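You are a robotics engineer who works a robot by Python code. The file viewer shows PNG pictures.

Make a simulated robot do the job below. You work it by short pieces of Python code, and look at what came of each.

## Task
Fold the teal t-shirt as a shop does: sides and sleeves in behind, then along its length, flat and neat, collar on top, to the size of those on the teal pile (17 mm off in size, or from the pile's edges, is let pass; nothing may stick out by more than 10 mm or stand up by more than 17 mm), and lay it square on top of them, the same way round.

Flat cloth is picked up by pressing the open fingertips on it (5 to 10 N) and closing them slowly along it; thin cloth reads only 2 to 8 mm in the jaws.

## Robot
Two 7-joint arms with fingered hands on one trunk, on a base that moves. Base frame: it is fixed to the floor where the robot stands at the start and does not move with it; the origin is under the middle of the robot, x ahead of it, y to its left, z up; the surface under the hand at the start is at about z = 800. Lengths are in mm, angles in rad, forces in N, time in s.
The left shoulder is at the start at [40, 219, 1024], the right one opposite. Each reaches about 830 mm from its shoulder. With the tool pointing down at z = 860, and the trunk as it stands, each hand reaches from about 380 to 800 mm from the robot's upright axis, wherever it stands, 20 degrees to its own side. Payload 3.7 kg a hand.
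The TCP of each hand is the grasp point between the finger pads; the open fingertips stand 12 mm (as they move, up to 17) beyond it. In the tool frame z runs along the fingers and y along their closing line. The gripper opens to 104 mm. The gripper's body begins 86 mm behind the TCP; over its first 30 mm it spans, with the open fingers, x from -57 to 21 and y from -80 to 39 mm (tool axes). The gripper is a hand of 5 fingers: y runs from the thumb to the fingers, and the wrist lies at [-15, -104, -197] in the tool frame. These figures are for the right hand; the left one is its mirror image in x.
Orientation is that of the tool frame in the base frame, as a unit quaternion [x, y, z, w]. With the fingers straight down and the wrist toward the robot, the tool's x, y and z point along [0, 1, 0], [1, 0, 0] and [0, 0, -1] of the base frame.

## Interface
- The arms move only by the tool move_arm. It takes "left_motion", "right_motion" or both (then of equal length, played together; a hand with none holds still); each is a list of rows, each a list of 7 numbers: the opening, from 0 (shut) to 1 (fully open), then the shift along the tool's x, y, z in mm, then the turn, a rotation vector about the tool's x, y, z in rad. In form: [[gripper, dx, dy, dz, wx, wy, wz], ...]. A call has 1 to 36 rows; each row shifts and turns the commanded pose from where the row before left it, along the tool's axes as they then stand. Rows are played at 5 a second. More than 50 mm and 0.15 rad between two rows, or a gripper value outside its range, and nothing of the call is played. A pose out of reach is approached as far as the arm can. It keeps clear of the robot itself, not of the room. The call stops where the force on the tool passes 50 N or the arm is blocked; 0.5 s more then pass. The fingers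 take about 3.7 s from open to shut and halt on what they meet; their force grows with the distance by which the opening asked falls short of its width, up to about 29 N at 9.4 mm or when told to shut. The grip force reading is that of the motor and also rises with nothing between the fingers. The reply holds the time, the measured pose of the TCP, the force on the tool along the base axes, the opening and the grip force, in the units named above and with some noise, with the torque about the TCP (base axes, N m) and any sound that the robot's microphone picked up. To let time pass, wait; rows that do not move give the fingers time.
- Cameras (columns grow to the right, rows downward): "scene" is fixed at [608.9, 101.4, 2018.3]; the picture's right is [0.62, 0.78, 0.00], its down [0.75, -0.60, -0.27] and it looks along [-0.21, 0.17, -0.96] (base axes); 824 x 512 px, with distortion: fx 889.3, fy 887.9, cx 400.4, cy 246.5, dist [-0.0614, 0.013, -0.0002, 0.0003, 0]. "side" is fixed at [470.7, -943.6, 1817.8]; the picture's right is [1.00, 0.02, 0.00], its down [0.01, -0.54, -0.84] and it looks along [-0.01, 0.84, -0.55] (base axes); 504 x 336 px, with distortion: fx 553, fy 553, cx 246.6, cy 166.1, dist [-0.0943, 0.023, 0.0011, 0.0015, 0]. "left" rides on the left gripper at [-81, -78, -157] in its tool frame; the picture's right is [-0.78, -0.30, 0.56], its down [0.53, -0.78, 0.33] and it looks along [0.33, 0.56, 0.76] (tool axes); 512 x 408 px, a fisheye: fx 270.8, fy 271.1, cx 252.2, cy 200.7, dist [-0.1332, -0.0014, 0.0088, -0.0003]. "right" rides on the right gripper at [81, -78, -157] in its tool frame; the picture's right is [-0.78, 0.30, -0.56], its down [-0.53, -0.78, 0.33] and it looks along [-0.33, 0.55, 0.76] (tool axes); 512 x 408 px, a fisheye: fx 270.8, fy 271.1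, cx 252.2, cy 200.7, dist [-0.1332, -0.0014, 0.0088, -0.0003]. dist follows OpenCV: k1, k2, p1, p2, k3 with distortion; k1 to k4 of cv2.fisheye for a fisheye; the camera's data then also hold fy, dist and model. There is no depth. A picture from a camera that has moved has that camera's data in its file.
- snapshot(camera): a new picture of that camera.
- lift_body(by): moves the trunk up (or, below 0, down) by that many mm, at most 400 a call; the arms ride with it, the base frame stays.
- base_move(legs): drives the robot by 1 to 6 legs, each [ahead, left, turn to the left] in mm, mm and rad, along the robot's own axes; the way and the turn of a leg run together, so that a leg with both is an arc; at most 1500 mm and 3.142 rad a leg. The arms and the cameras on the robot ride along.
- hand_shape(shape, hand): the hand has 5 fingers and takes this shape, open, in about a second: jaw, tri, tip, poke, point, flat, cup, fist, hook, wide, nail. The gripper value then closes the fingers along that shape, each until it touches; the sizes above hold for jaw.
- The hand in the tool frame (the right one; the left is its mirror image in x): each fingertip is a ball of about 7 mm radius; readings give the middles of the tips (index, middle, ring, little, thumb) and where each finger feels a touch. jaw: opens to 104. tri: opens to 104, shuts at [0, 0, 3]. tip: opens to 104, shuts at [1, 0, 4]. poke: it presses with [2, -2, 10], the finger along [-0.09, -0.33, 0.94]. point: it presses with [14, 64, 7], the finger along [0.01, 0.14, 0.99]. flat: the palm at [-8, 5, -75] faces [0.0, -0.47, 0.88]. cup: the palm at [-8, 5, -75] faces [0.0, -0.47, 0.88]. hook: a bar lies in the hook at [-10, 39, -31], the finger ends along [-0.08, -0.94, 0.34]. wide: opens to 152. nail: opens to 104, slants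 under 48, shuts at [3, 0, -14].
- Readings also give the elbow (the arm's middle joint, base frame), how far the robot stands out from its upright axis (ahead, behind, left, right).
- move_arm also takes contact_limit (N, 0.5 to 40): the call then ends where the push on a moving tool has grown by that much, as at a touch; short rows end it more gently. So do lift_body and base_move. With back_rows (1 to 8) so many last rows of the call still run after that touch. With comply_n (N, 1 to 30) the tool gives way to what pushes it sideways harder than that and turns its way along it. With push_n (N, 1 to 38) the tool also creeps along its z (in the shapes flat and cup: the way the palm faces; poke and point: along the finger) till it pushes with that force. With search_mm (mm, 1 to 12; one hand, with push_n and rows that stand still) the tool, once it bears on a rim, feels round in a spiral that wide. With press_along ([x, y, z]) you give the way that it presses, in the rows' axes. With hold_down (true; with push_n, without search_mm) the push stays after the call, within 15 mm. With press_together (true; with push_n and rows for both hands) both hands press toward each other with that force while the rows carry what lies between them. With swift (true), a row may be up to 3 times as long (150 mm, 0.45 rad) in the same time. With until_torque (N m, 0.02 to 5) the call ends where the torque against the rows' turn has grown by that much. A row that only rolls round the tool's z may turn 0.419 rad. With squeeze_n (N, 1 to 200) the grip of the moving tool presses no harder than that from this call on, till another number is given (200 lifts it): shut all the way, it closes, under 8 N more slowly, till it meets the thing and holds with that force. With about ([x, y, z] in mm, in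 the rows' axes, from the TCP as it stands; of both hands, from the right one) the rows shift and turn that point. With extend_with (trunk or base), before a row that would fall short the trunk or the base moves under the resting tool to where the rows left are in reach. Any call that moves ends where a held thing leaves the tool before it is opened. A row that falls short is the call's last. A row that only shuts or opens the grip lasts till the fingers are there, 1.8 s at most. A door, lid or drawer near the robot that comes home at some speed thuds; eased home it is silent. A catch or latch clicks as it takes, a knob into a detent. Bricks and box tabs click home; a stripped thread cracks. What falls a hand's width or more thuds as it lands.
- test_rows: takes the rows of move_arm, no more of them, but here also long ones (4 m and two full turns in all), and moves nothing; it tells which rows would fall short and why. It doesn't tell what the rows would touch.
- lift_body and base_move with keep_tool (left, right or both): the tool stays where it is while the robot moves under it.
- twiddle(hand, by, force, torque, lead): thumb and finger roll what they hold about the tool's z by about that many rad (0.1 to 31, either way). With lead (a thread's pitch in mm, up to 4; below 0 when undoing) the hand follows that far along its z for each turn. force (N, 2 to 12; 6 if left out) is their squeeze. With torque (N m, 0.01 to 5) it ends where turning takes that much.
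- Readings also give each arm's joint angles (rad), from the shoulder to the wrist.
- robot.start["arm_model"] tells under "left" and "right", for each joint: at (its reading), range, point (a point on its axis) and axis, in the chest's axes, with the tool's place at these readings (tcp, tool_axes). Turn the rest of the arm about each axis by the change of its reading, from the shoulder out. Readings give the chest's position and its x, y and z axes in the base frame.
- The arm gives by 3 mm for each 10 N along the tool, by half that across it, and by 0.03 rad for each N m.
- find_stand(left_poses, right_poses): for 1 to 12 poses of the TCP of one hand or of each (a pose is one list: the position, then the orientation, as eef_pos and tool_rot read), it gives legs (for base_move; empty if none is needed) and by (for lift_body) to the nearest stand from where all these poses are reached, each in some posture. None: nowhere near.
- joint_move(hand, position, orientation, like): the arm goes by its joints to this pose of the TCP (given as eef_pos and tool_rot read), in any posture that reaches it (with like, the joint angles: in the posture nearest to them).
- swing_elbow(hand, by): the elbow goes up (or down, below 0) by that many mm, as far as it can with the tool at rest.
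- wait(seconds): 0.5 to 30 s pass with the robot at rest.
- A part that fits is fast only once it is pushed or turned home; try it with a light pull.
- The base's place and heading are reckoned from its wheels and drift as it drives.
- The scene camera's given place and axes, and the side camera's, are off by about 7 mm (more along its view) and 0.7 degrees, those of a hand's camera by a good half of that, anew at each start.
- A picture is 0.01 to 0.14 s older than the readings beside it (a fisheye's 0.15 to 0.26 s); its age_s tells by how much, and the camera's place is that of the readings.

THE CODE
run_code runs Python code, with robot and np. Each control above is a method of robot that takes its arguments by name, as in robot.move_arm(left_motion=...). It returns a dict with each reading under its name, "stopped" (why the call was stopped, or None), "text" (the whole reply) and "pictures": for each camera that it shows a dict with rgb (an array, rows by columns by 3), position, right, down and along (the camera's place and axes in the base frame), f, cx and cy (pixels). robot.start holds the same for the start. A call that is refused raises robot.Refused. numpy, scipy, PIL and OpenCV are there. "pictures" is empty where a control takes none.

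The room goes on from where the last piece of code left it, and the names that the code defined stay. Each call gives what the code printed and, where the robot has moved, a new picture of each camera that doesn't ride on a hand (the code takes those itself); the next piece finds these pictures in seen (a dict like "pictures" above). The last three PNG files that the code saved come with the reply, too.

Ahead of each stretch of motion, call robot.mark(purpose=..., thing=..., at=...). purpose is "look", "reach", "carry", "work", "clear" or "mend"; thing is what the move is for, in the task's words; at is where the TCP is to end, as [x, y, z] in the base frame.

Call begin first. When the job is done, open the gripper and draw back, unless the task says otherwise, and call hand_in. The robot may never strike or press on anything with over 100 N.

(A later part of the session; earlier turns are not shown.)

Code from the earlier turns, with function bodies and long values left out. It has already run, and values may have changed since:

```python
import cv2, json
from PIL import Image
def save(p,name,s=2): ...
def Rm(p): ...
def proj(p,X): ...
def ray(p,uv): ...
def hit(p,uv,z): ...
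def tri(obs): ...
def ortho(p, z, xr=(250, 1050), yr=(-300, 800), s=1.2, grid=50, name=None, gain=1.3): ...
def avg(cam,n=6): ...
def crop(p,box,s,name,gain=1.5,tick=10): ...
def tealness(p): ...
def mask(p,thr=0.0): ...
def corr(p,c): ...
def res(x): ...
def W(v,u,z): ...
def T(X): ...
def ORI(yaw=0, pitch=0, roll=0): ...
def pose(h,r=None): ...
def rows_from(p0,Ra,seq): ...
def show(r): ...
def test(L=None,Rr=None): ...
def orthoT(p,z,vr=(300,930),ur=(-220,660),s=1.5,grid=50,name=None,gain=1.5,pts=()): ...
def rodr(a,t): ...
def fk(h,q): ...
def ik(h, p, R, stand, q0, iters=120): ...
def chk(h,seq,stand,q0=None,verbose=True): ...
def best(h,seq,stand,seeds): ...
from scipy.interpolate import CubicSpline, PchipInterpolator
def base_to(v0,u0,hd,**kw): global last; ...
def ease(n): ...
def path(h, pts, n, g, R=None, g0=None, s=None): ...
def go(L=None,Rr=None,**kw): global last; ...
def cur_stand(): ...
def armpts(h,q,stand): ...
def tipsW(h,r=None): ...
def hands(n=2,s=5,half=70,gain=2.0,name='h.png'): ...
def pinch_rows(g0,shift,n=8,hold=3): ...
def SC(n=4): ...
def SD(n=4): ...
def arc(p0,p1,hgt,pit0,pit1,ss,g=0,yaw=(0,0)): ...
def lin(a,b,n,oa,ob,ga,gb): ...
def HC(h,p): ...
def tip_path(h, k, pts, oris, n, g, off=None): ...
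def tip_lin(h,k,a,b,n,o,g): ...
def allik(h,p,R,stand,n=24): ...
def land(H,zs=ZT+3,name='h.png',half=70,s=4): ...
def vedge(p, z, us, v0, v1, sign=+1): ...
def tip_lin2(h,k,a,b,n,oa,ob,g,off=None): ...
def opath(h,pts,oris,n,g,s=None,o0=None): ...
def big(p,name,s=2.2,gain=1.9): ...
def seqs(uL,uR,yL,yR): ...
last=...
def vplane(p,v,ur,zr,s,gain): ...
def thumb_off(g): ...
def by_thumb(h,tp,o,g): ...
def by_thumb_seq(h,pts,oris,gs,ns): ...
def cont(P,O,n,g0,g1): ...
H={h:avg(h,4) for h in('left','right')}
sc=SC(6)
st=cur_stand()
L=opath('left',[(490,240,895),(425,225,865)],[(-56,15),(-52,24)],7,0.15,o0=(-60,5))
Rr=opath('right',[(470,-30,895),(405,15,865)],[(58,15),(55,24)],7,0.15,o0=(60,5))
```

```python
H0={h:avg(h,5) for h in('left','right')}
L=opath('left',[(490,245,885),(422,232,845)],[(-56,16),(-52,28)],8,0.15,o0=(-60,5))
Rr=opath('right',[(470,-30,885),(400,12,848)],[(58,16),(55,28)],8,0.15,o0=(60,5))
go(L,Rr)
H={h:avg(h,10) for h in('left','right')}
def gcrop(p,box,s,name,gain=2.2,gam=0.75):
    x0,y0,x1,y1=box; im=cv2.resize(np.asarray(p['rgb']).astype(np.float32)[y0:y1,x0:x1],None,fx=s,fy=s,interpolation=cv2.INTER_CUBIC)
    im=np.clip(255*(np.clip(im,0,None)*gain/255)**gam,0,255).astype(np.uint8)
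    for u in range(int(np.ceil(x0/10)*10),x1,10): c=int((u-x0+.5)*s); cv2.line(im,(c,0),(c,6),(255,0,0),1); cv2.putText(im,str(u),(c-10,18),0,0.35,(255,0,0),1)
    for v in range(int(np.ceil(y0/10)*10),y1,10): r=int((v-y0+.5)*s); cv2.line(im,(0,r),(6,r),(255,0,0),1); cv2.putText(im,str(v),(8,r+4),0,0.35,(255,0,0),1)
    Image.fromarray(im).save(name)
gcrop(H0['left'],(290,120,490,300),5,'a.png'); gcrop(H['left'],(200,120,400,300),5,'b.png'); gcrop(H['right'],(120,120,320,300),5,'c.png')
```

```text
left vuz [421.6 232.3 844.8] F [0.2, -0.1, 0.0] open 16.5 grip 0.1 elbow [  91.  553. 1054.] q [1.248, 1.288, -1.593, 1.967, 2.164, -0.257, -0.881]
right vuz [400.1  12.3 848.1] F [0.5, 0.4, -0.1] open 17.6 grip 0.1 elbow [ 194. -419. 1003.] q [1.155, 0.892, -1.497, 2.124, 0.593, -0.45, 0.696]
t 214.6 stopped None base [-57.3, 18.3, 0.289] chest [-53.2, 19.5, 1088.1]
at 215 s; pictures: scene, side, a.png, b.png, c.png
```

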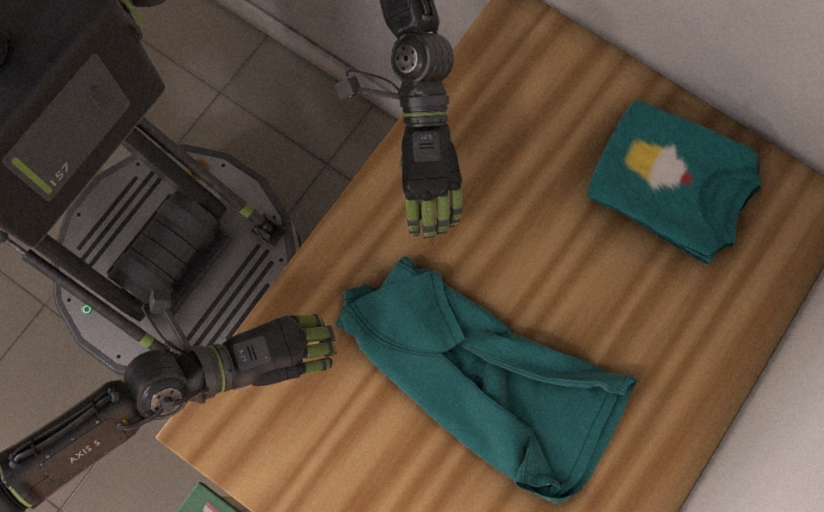

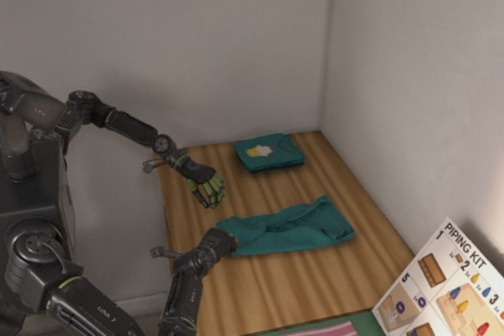

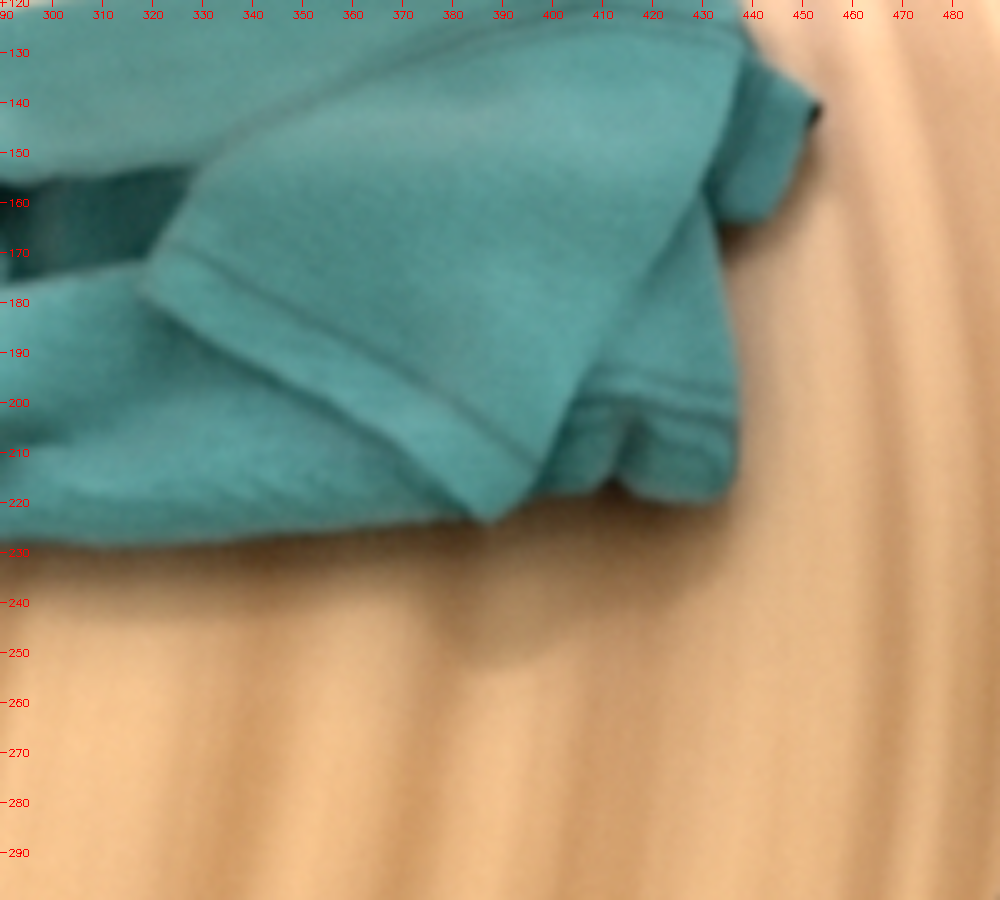

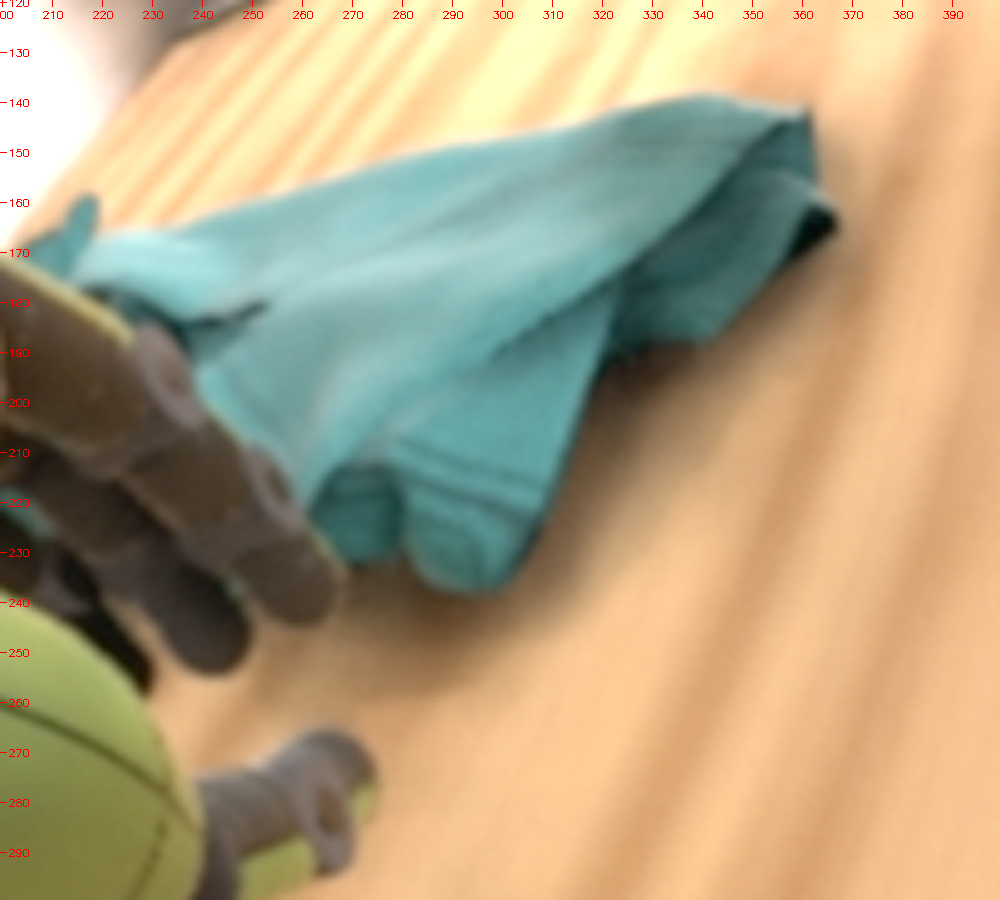

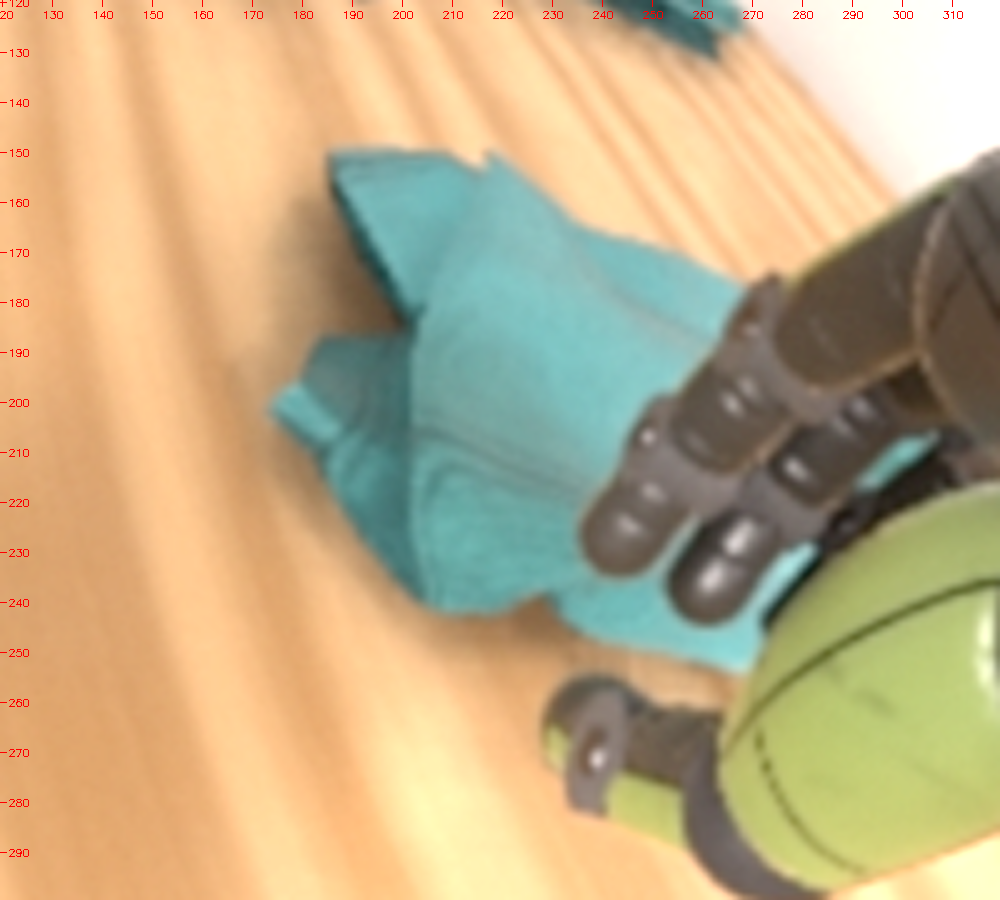

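```python
P0=HC('left',H0['left']); PL=HC('left',H['left']); PR=HC('right',H['right']); sc=SC(6); sd=SD(6)
def t3(n,obs):
    X,e=tri([(p,np.array(uv,float)) for p,uv in obs]); print(n,np.round(T(X),1),[x.tolist() for x in e]); return X
def scpx(v,u,z=805): return proj(sc,W(v,u,z))[0]
t3('seam top',[(P0,(437,205)),(PL,(306.5,223)),(PR,(185.5,150.5)),(sc,scpx(427,178))])
t3('neck peak',[(P0,(454,141)),(PL,(367,165)),(PR,(173.5,201)),(sc,scpx(388,100))])
t3('sleeve tip',[(P0,(388,224)),(PR,(217,150)),(sc,scpx(478,197))])
t3('edge meets',[(P0,(430,157)),(PL,(323,176)),(sc,scpx(428,130))])
t3('R corner',[(PL,(361.5,141)),(PR,(205,241)),(sc,scpx(407,55))])
t3('neck bend',[(P0,(443,164)),(PL,(342,188)),(PR,(183,188)),(sc,scpx(409,126))])
t3('kink',[(P0,(415,203)),(PL,(279,214))])
gcrop(sd,(200,195,290,265),11,'a.png',gain=2.0)
```

```text
seam top [429.8 175.4 810. ] [[0.2, -1.7], [-2.0, 0.6], [-2.6, -1.0], [0.6, 1.7]]
neck peak [389.4  97.3 802.3] [[-0.8, -0.2], [-0.8, -0.4], [-4.1, -3.4], [-0.2, 2.6]]
sleeve tip [484.4 192.2 817.8] [[0.8, -2.5], [-3.0, -2.6], [2.2, 3.1]]
edge meets [428.8 125.7 817.6] [[1.1, -1.1], [-2.9, 2.9], [-1.6, 0.8]]
R corner [407.6  51.3 803.4] [[-1.4, 0.1], [-3.3, -3.0], [-1.2, 2.6]]
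neck bend [412.8 123.6 799.4] [[-0.2, -1.3], [0.5, 0.1], [-3.8, -4.1], [1.4, 3.8]]
kink [454.7 175.3 822. ] [[0.6, -2.9], [-1.1, 2.8]]
at 215 s; pictures: a.png
```

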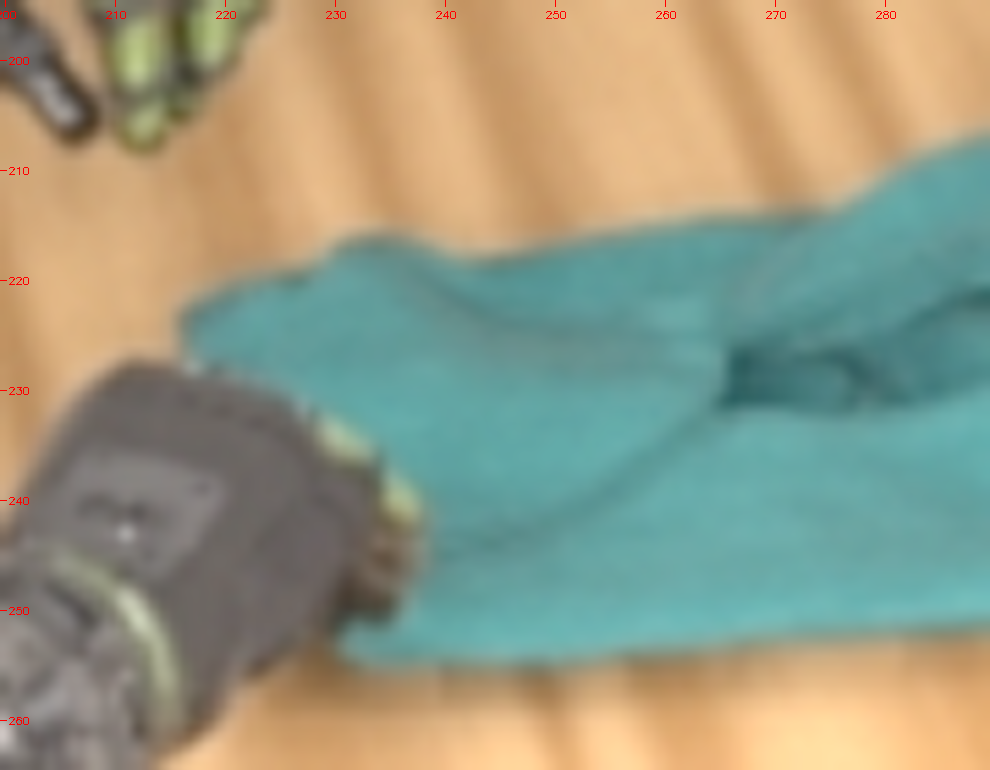

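```python
robot.mark(purpose='mend',thing='teal t-shirt',at=W(442,174,817).tolist())
tl=T(tipsW('left'))[4]; print(tl)
L=by_thumb_seq('left',[tl,(404,200,825),(416,181,807.5)],[(-52,28),(-26,33),(-14,35)],[.15,.27,.27],[4,3])
test(L,None); go(L,None)
H={h:avg(h,6) for h in('left','right')}
print(np.round(T(tipsW('left')),1).tolist())
gcrop(H['left'],(200,170,360,330),6,'b.png'); gcrop(H['right'],(120,100,280,260),6,'c.png')
```

```text
[413.68658896 241.60714893 835.34751551]
every row is in reach
left fingertips at the last pose, as now bent (base frame): [[378.0, 286.0, 828.0], [379.0, 303.0, 828.0], [376.0, 320.0, 831.0], [371.0, 335.0, 843.0], [354.0, 291.0, 812.0]]
left vuz [431.6 176.5 823.3] F [0.6, -0.3, 0.0] open 28.4 grip 0.1 elbow [ 38. 427. 828.] q [0.113, 0.611, -0.489, 2.251, -0.045, -0.881, 0.67]
right vuz [399.8  11.7 848.2] F [0.4, 0.4, -0.2] open 17.6 grip 0.1 elbow [ 194. -419. 1004.] q [1.154, 0.89, -1.497, 2.122, 0.592, -0.449, 0.695]
t 217.7 stopped None base [-57.3, 18.3, 0.289] chest [-53.2, 18.6, 1088.7]
[[449.3, 165.4, 832.4], [453.6, 182.9, 831.5], [454.6, 200.0, 835.5], [453.7, 214.3, 846.3], [416.5, 180.1, 808.6]]
at 218 s; pictures: scene, side, b.png, c.png
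```

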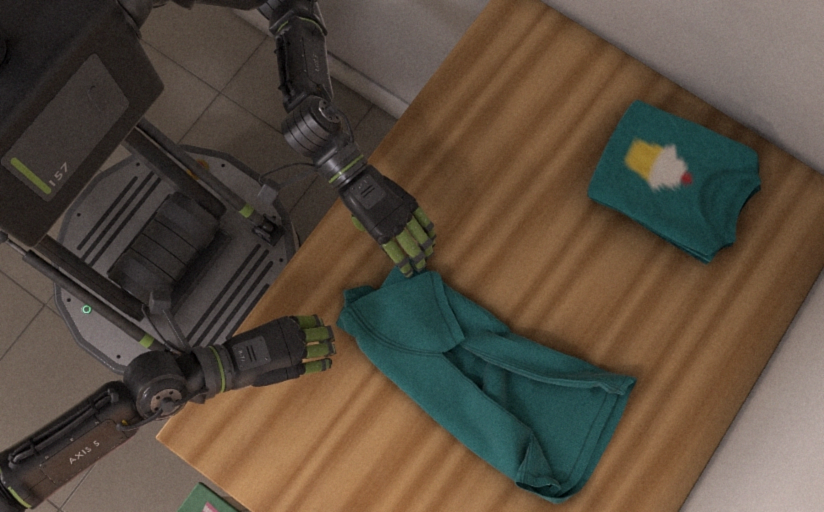

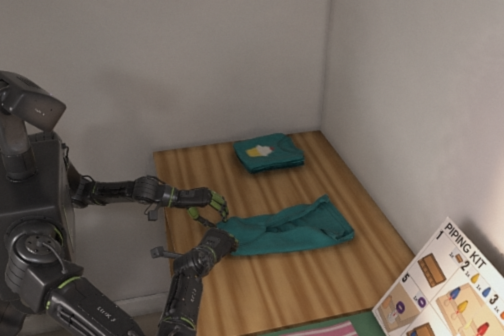

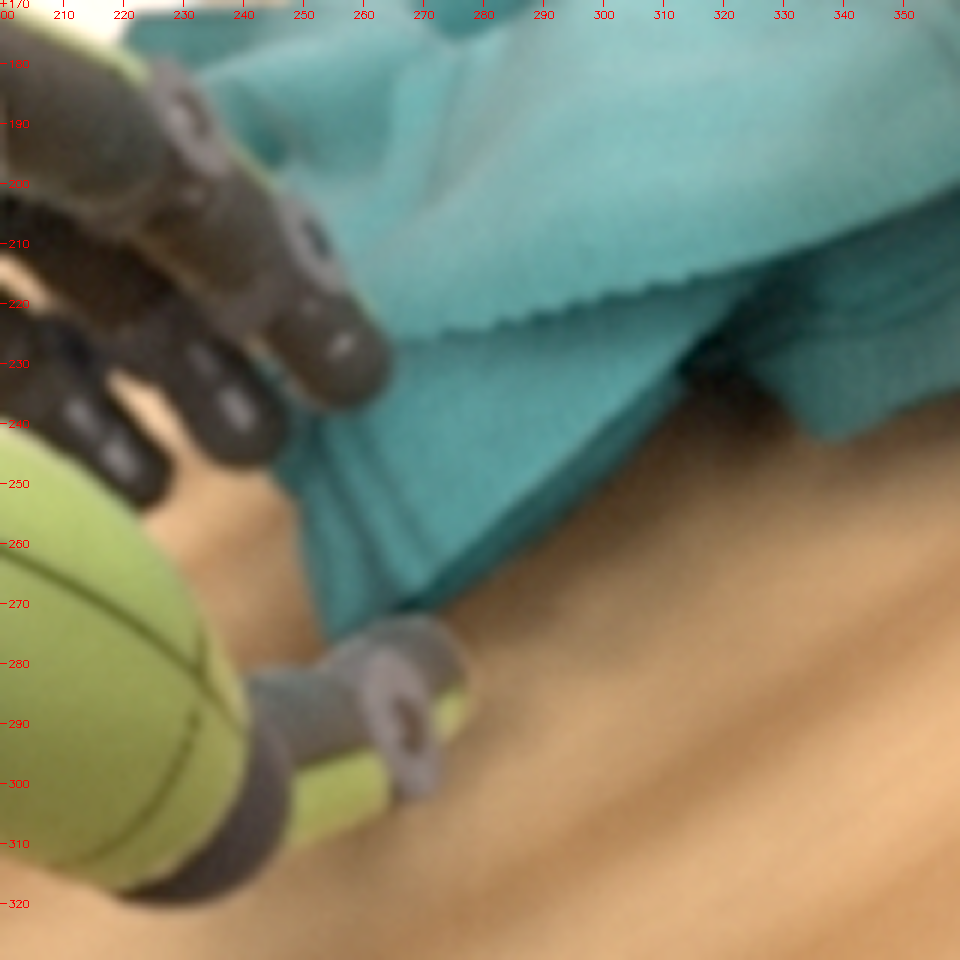

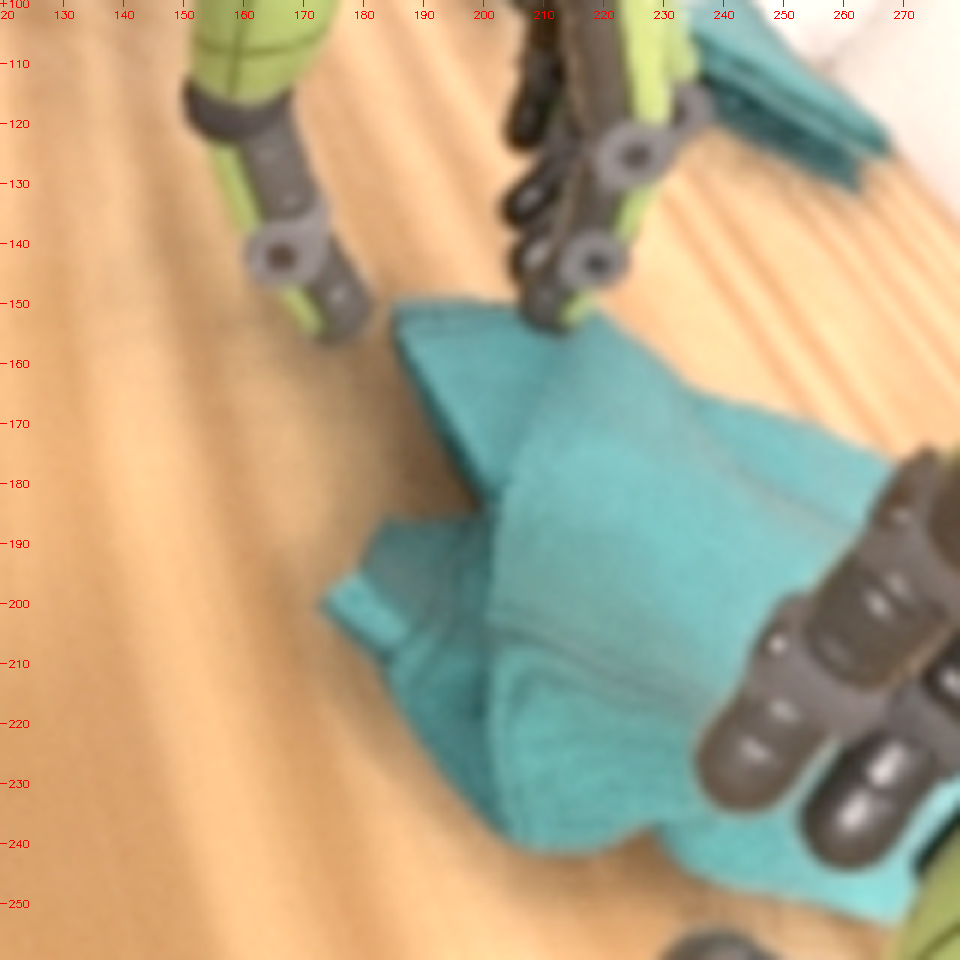

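```python
L=by_thumb_seq('left',[(416,181,807.5),(431,173,807.5),(437,172,813),(437,172,813)],[(-14,35),(-14,35),(-14,33),(-14,33)],[.27,.22,0,0],[3,6,2])
go(L,None,squeeze_n=14)
H={h:avg(h,4) for h in('left','right')}
gcrop(H['left'],(200,170,360,330),6,'a.png')
p=T(pose('left')[0])
L=lin(p,p+(-4,3,42),4,(-14,33),(-14,33),0,0)
go(L,None)
H={h:avg(h,8) for h in('left','right')}
gcrop(H['left'],(200,170,400,370),5,'b.png'); gcrop(H['right'],(120,80,300,260),5.5,'c.png')
```

```text
left vuz [442.5 171.7 818.8] F [0.6, -0.2, -0.4] open 4.6 grip 13.6 elbow [ 54. 421. 827.] q [0.175, 0.59, -0.515, 2.21, -0.007, -0.92, 0.646]
right vuz [399.8  11.7 848.1] F [0.4, 0.4, -0.1] open 17.6 grip 0.0 elbow [ 194. -419. 1004.] q [1.154, 0.89, -1.497, 2.121, 0.592, -0.449, 0.695]
t 221.1 stopped None base [-57.3, 18.3, 0.289] chest [-53.2, 18.7, 1088.7]
left vuz [439.3 174.2 860.9] F [0.6, 0.0, -0.4] open 2.0 grip 14.0 elbow [ 74. 428. 837.] q [0.253, 0.613, -0.492, 2.297, 0.086, -1.052, 0.625]
right vuz [400.   11.7 848. ] F [0.2, 0.4, -0.2] open 17.6 grip 0.1 elbow [ 194. -419. 1004.] q [1.154, 0.89, -1.497, 2.121, 0.592, -0.449, 0.695]
t 222.4 stopped None base [-57.3, 18.3, 0.289] chest [-53.0, 18.7, 1088.7]
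at 223 s; pictures: scene, side, a.png, b.png, c.png
```

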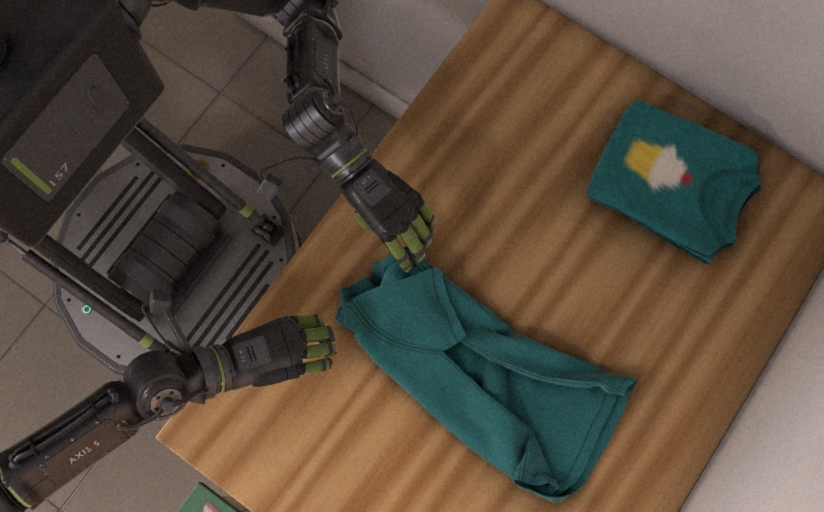

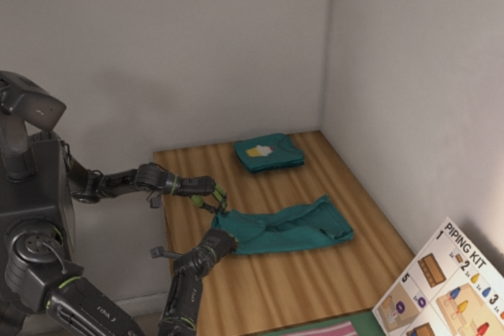

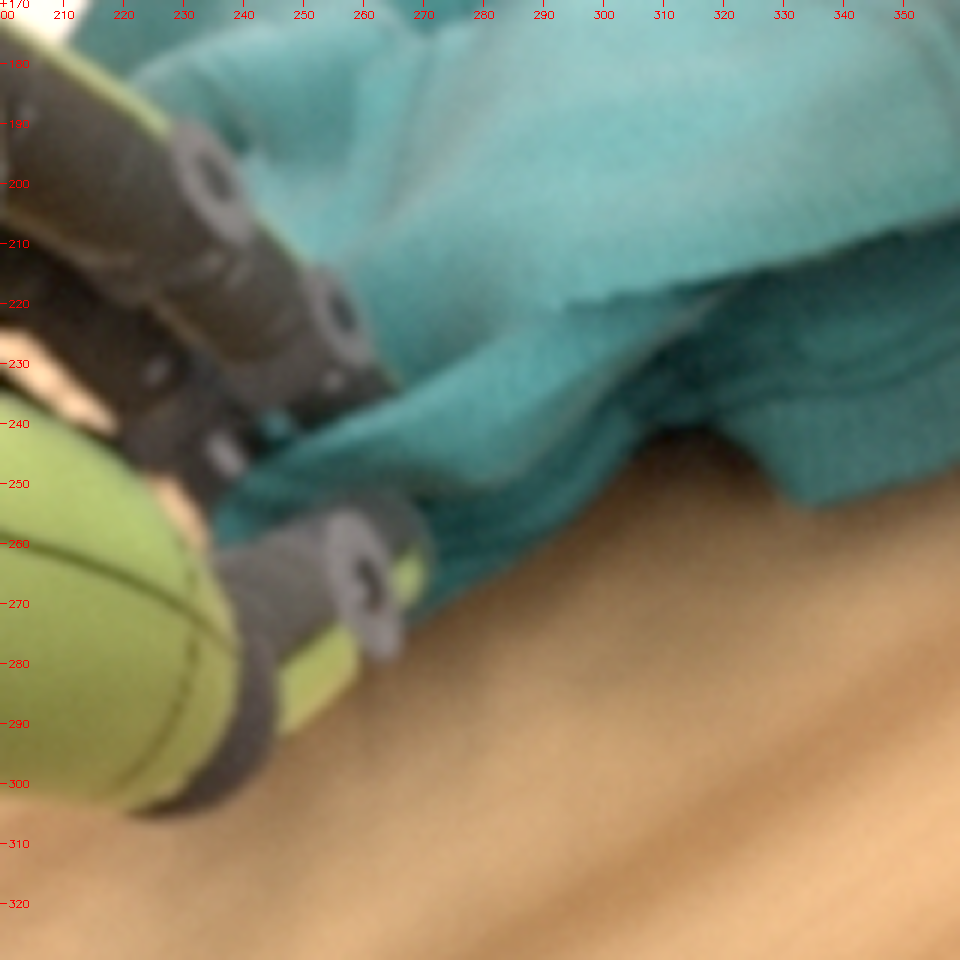

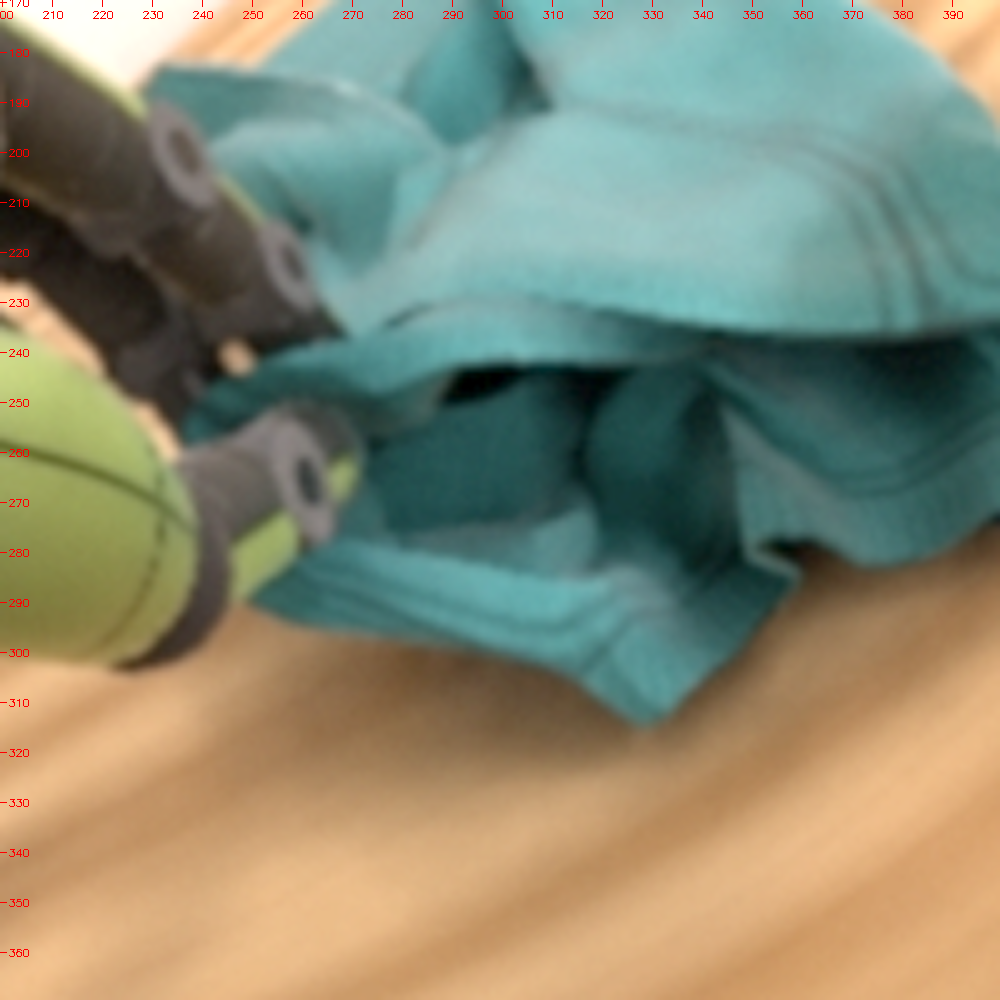

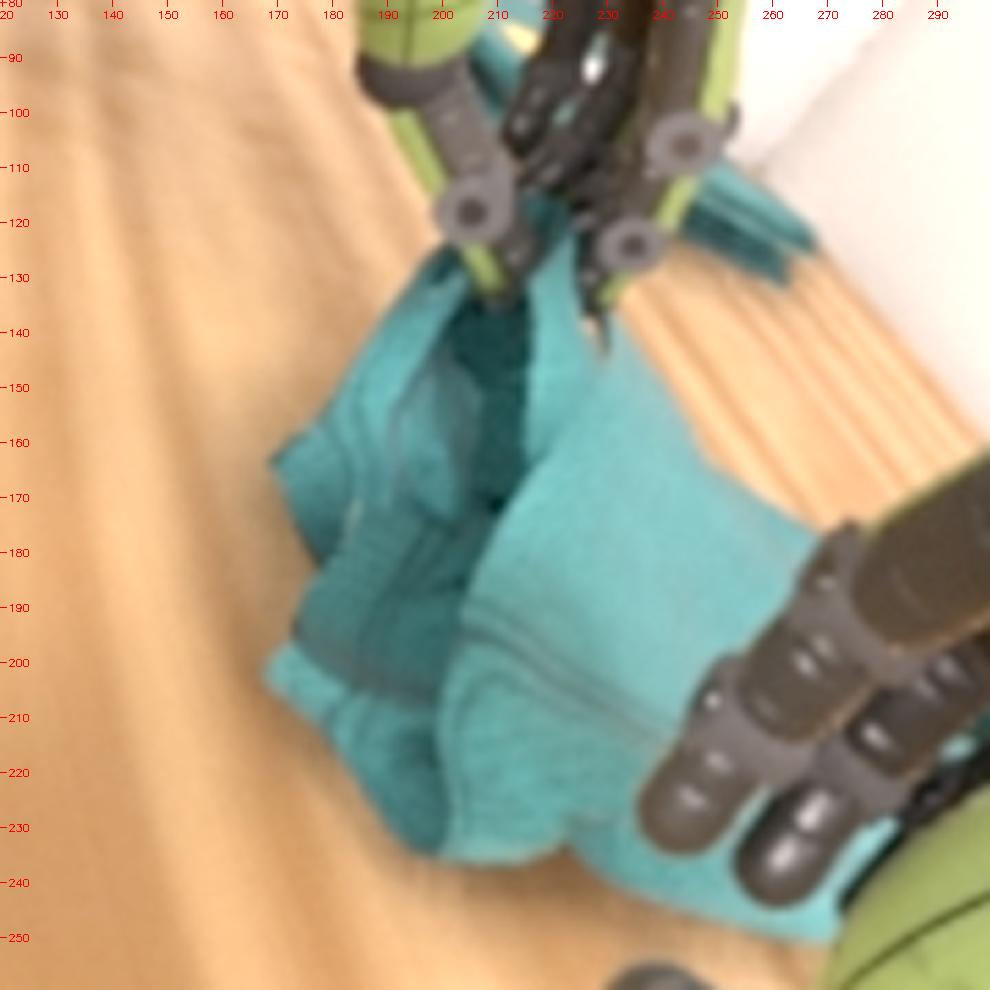

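```python
sc=SC(8); sd=SD(8)
orthoT(sc,812,vr=(350,600),ur=(10,290),s=4,grid=20,gain=1.9,name='a.png')
gcrop(sd,(195,185,275,255),12,'b.png',gain=2.0)
print(last['left_touch'] if 'left_touch' in last else None, np.round(T(tipsW('left')),1).tolist())
```

```text
None [[448.3, 164.3, 863.1], [448.2, 182.9, 862.1], [447.6, 200.6, 861.8], [447.4, 216.6, 873.6], [436.8, 173.5, 858.1]]
at 223 s; pictures: a.png, b.png
```

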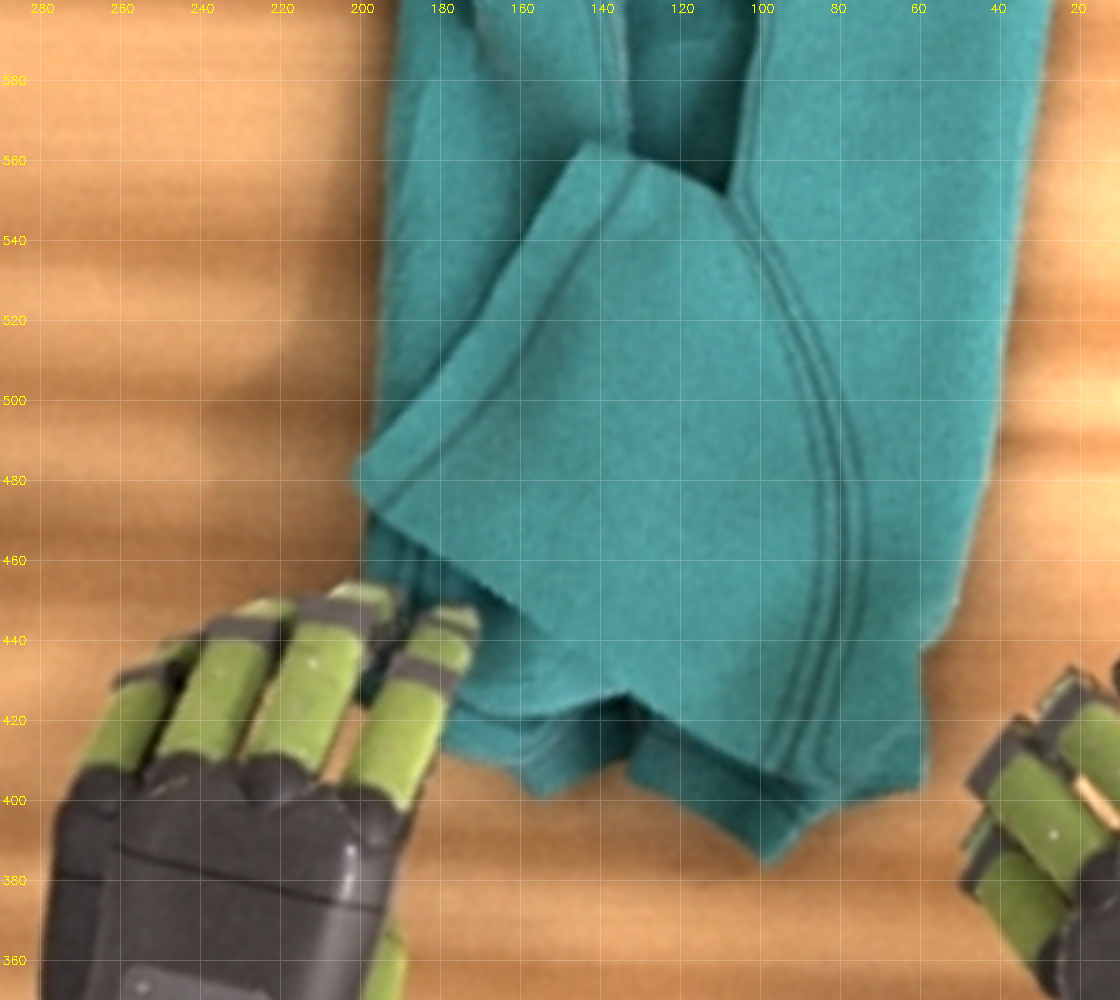

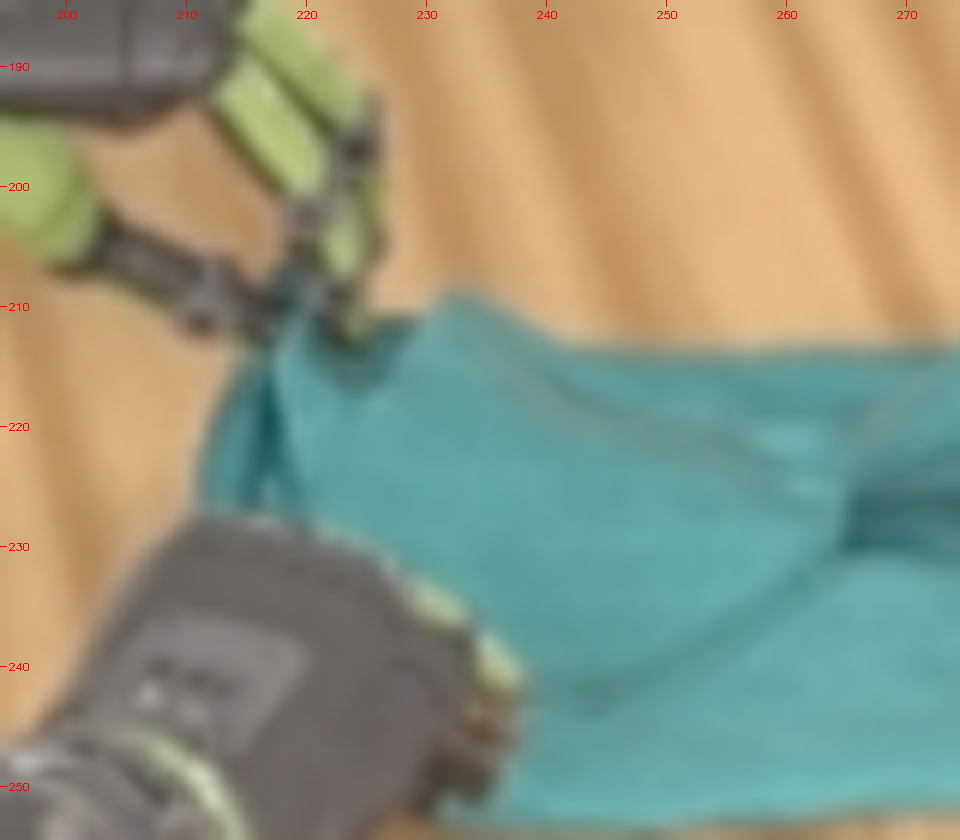

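```python
robot.mark(purpose='mend',thing='teal t-shirt',at=W(424,182,822).tolist())
L=opath('left',[(430,192,850),(424,193,832),(424,182,823)],[(-14,33),(-14,33),(-14,33)],8,0,o0=(-14,33))
Rr=opath('right',[(412,35,852),(420,58,842)],[(70,20),(85,12)],8,0.1,o0=(55,28))
test(L,Rr); go(L,Rr)
H={h:avg(h,6) for h in('left','right')}
gcrop(H['left'],(200,150,400,350),5,'b.png'); gcrop(H['right'],(120,100,320,300),5,'c.png')
sc=SC(6); orthoT(sc,812,vr=(350,600),ur=(0,280),s=4,grid=20,gain=1.9,name='a.png');
```

```text
every row is in reach
left fingertips at the last pose, as now bent (base frame): [[366.0, 288.0, 825.0], [361.0, 306.0, 824.0], [355.0, 322.0, 824.0], [350.0, 337.0, 835.0], [352.0, 293.0, 820.0]]
right fingertips at the last pose, as now bent (base frame): [[377.0, 188.0, 841.0], [394.0, 192.0, 841.0], [410.0, 196.0, 845.0], [424.0, 198.0, 857.0], [389.0, 160.0, 835.0]]
left vuz [423.9 182.8 822.6] F [0.5, -0.3, -0.1] open 1.8 grip 13.8 elbow [ 38. 436. 834.] q [0.117, 0.644, -0.482, 2.281, 0.007, -0.929, 0.667]
right vuz [419.4  58.1 842.3] F [0.3, 0.1, 0.0] open 10.1 grip 0.1 elbow [ 276. -333. 1078.] q [1.543, 0.553, -1.772, 1.649, 2.039, -0.6, -0.688]
t 224.6 stopped None base [-57.3, 18.3, 0.289] chest [-53.1, 19.2, 1088.8]
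at 225 s; pictures: scene, side, b.png, c.png, a.png
```

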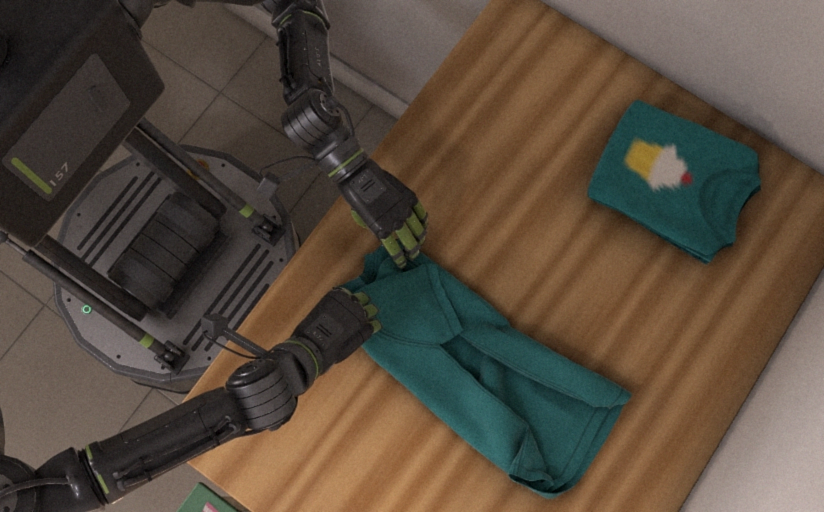

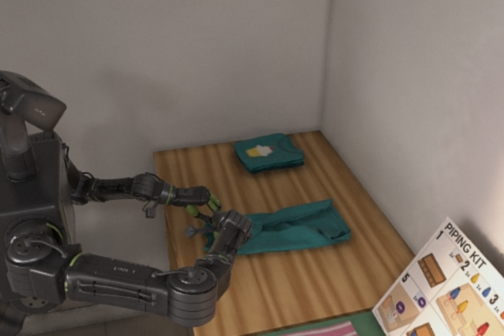

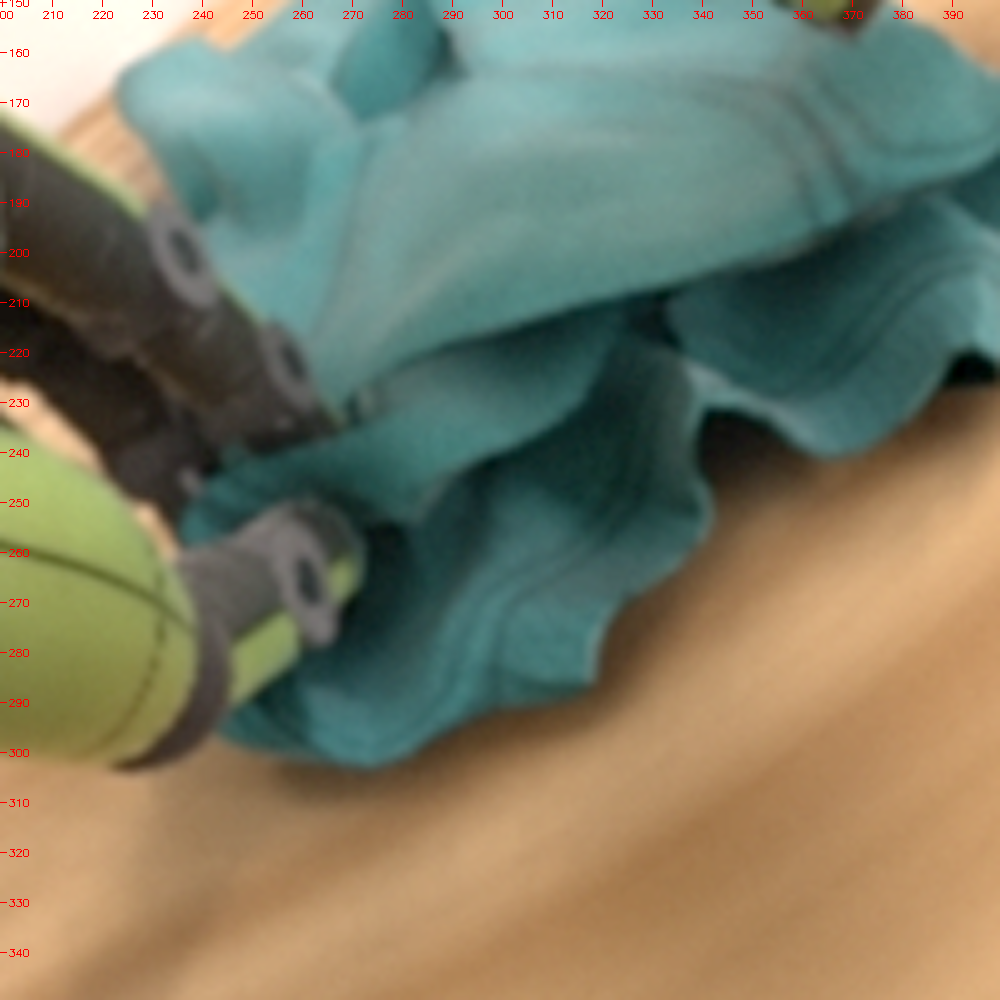

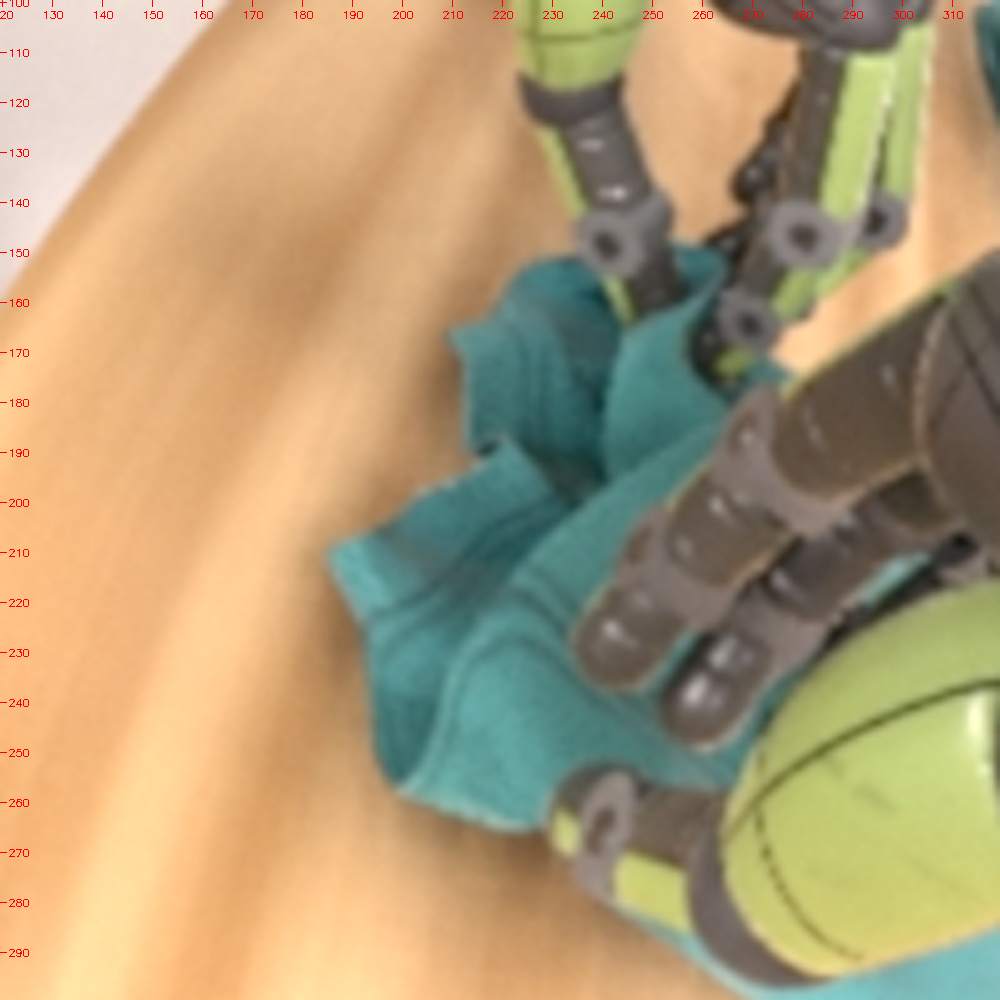

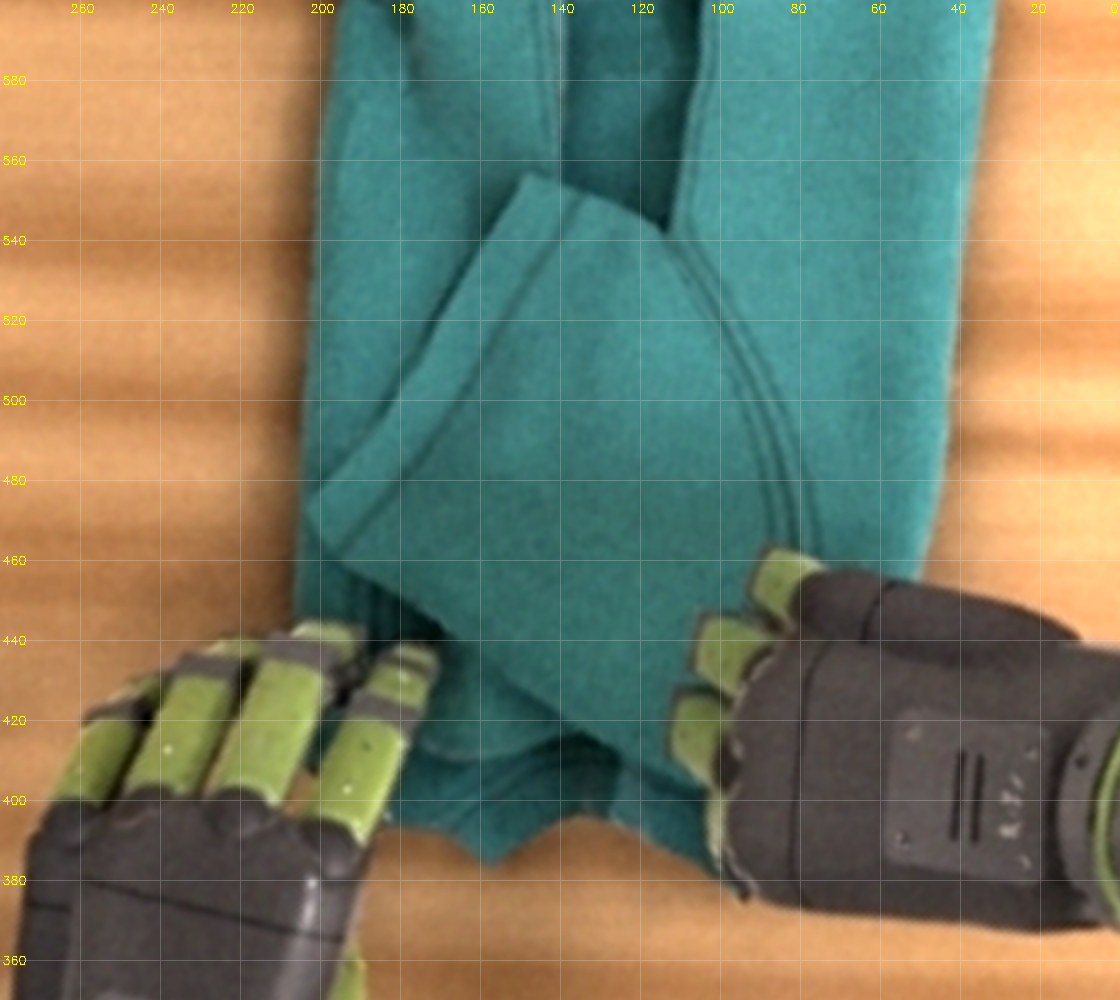

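```python
robot.mark(purpose='mend',thing='teal t-shirt',at=W(412,178,825).tolist())
L=lin((424,182,823),(422,182,827),4,(-14,33),(-14,35),0.03,0.3)
tp=T(L[-1][0]+L[-1][1].apply(thumb_off(.3))); print(tp)
L+=by_thumb_seq('left',[tp,(398,174,813),(396,172,807.5)],[(-14,35)]*3,[.3]*3,[2,2])
Rr=lin((419,58,842),(423,66,828),4,(85,12),(88,8),.1,.1)+lin((423,66,828),(423,66,814),4,(88,8),(88,8),.1,.1)
test(L,Rr); go(L,Rr)
H={h:avg(h,4) for h in('left','right')}
gcrop(H['left'],(200,150,400,350),5,'b.png'); gcrop(H['right'],(120,100,320,300),5,'c.png')
```

```text
[404.63360134 186.3299295  811.41571599]
every row is in reach
left fingertips at the last pose, as now bent (base frame): [[360.0, 270.0, 826.0], [355.0, 288.0, 824.0], [349.0, 305.0, 825.0], [344.0, 320.0, 836.0], [346.0, 276.0, 820.0]]
right fingertips at the last pose, as now bent (base frame): [[378.0, 195.0, 811.0], [395.0, 198.0, 811.0], [411.0, 203.0, 815.0], [425.0, 207.0, 827.0], [390.0, 172.0, 809.0]]
left vuz [412.8 168.4 823.7] F [0.3, 0.3, 1.4] open 30.8 grip 0.0 elbow [ 27. 422. 823.] q [0.073, 0.593, -0.501, 2.313, -0.093, -0.925, 0.667]
right vuz [422.7  66.9 813. ] F [0.6, -0.1, 1.0] open 10.1 grip 0.1 elbow [ 286. -309. 1067.] q [1.51, 0.469, -1.787, 1.557, 2.016, -0.651, -0.717]
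t 228.1 stopped None base [-57.3, 18.3, 0.289] chest [-53.3, 19.2, 1088.8]
at 228 s; pictures: scene, side, b.png, c.png
```

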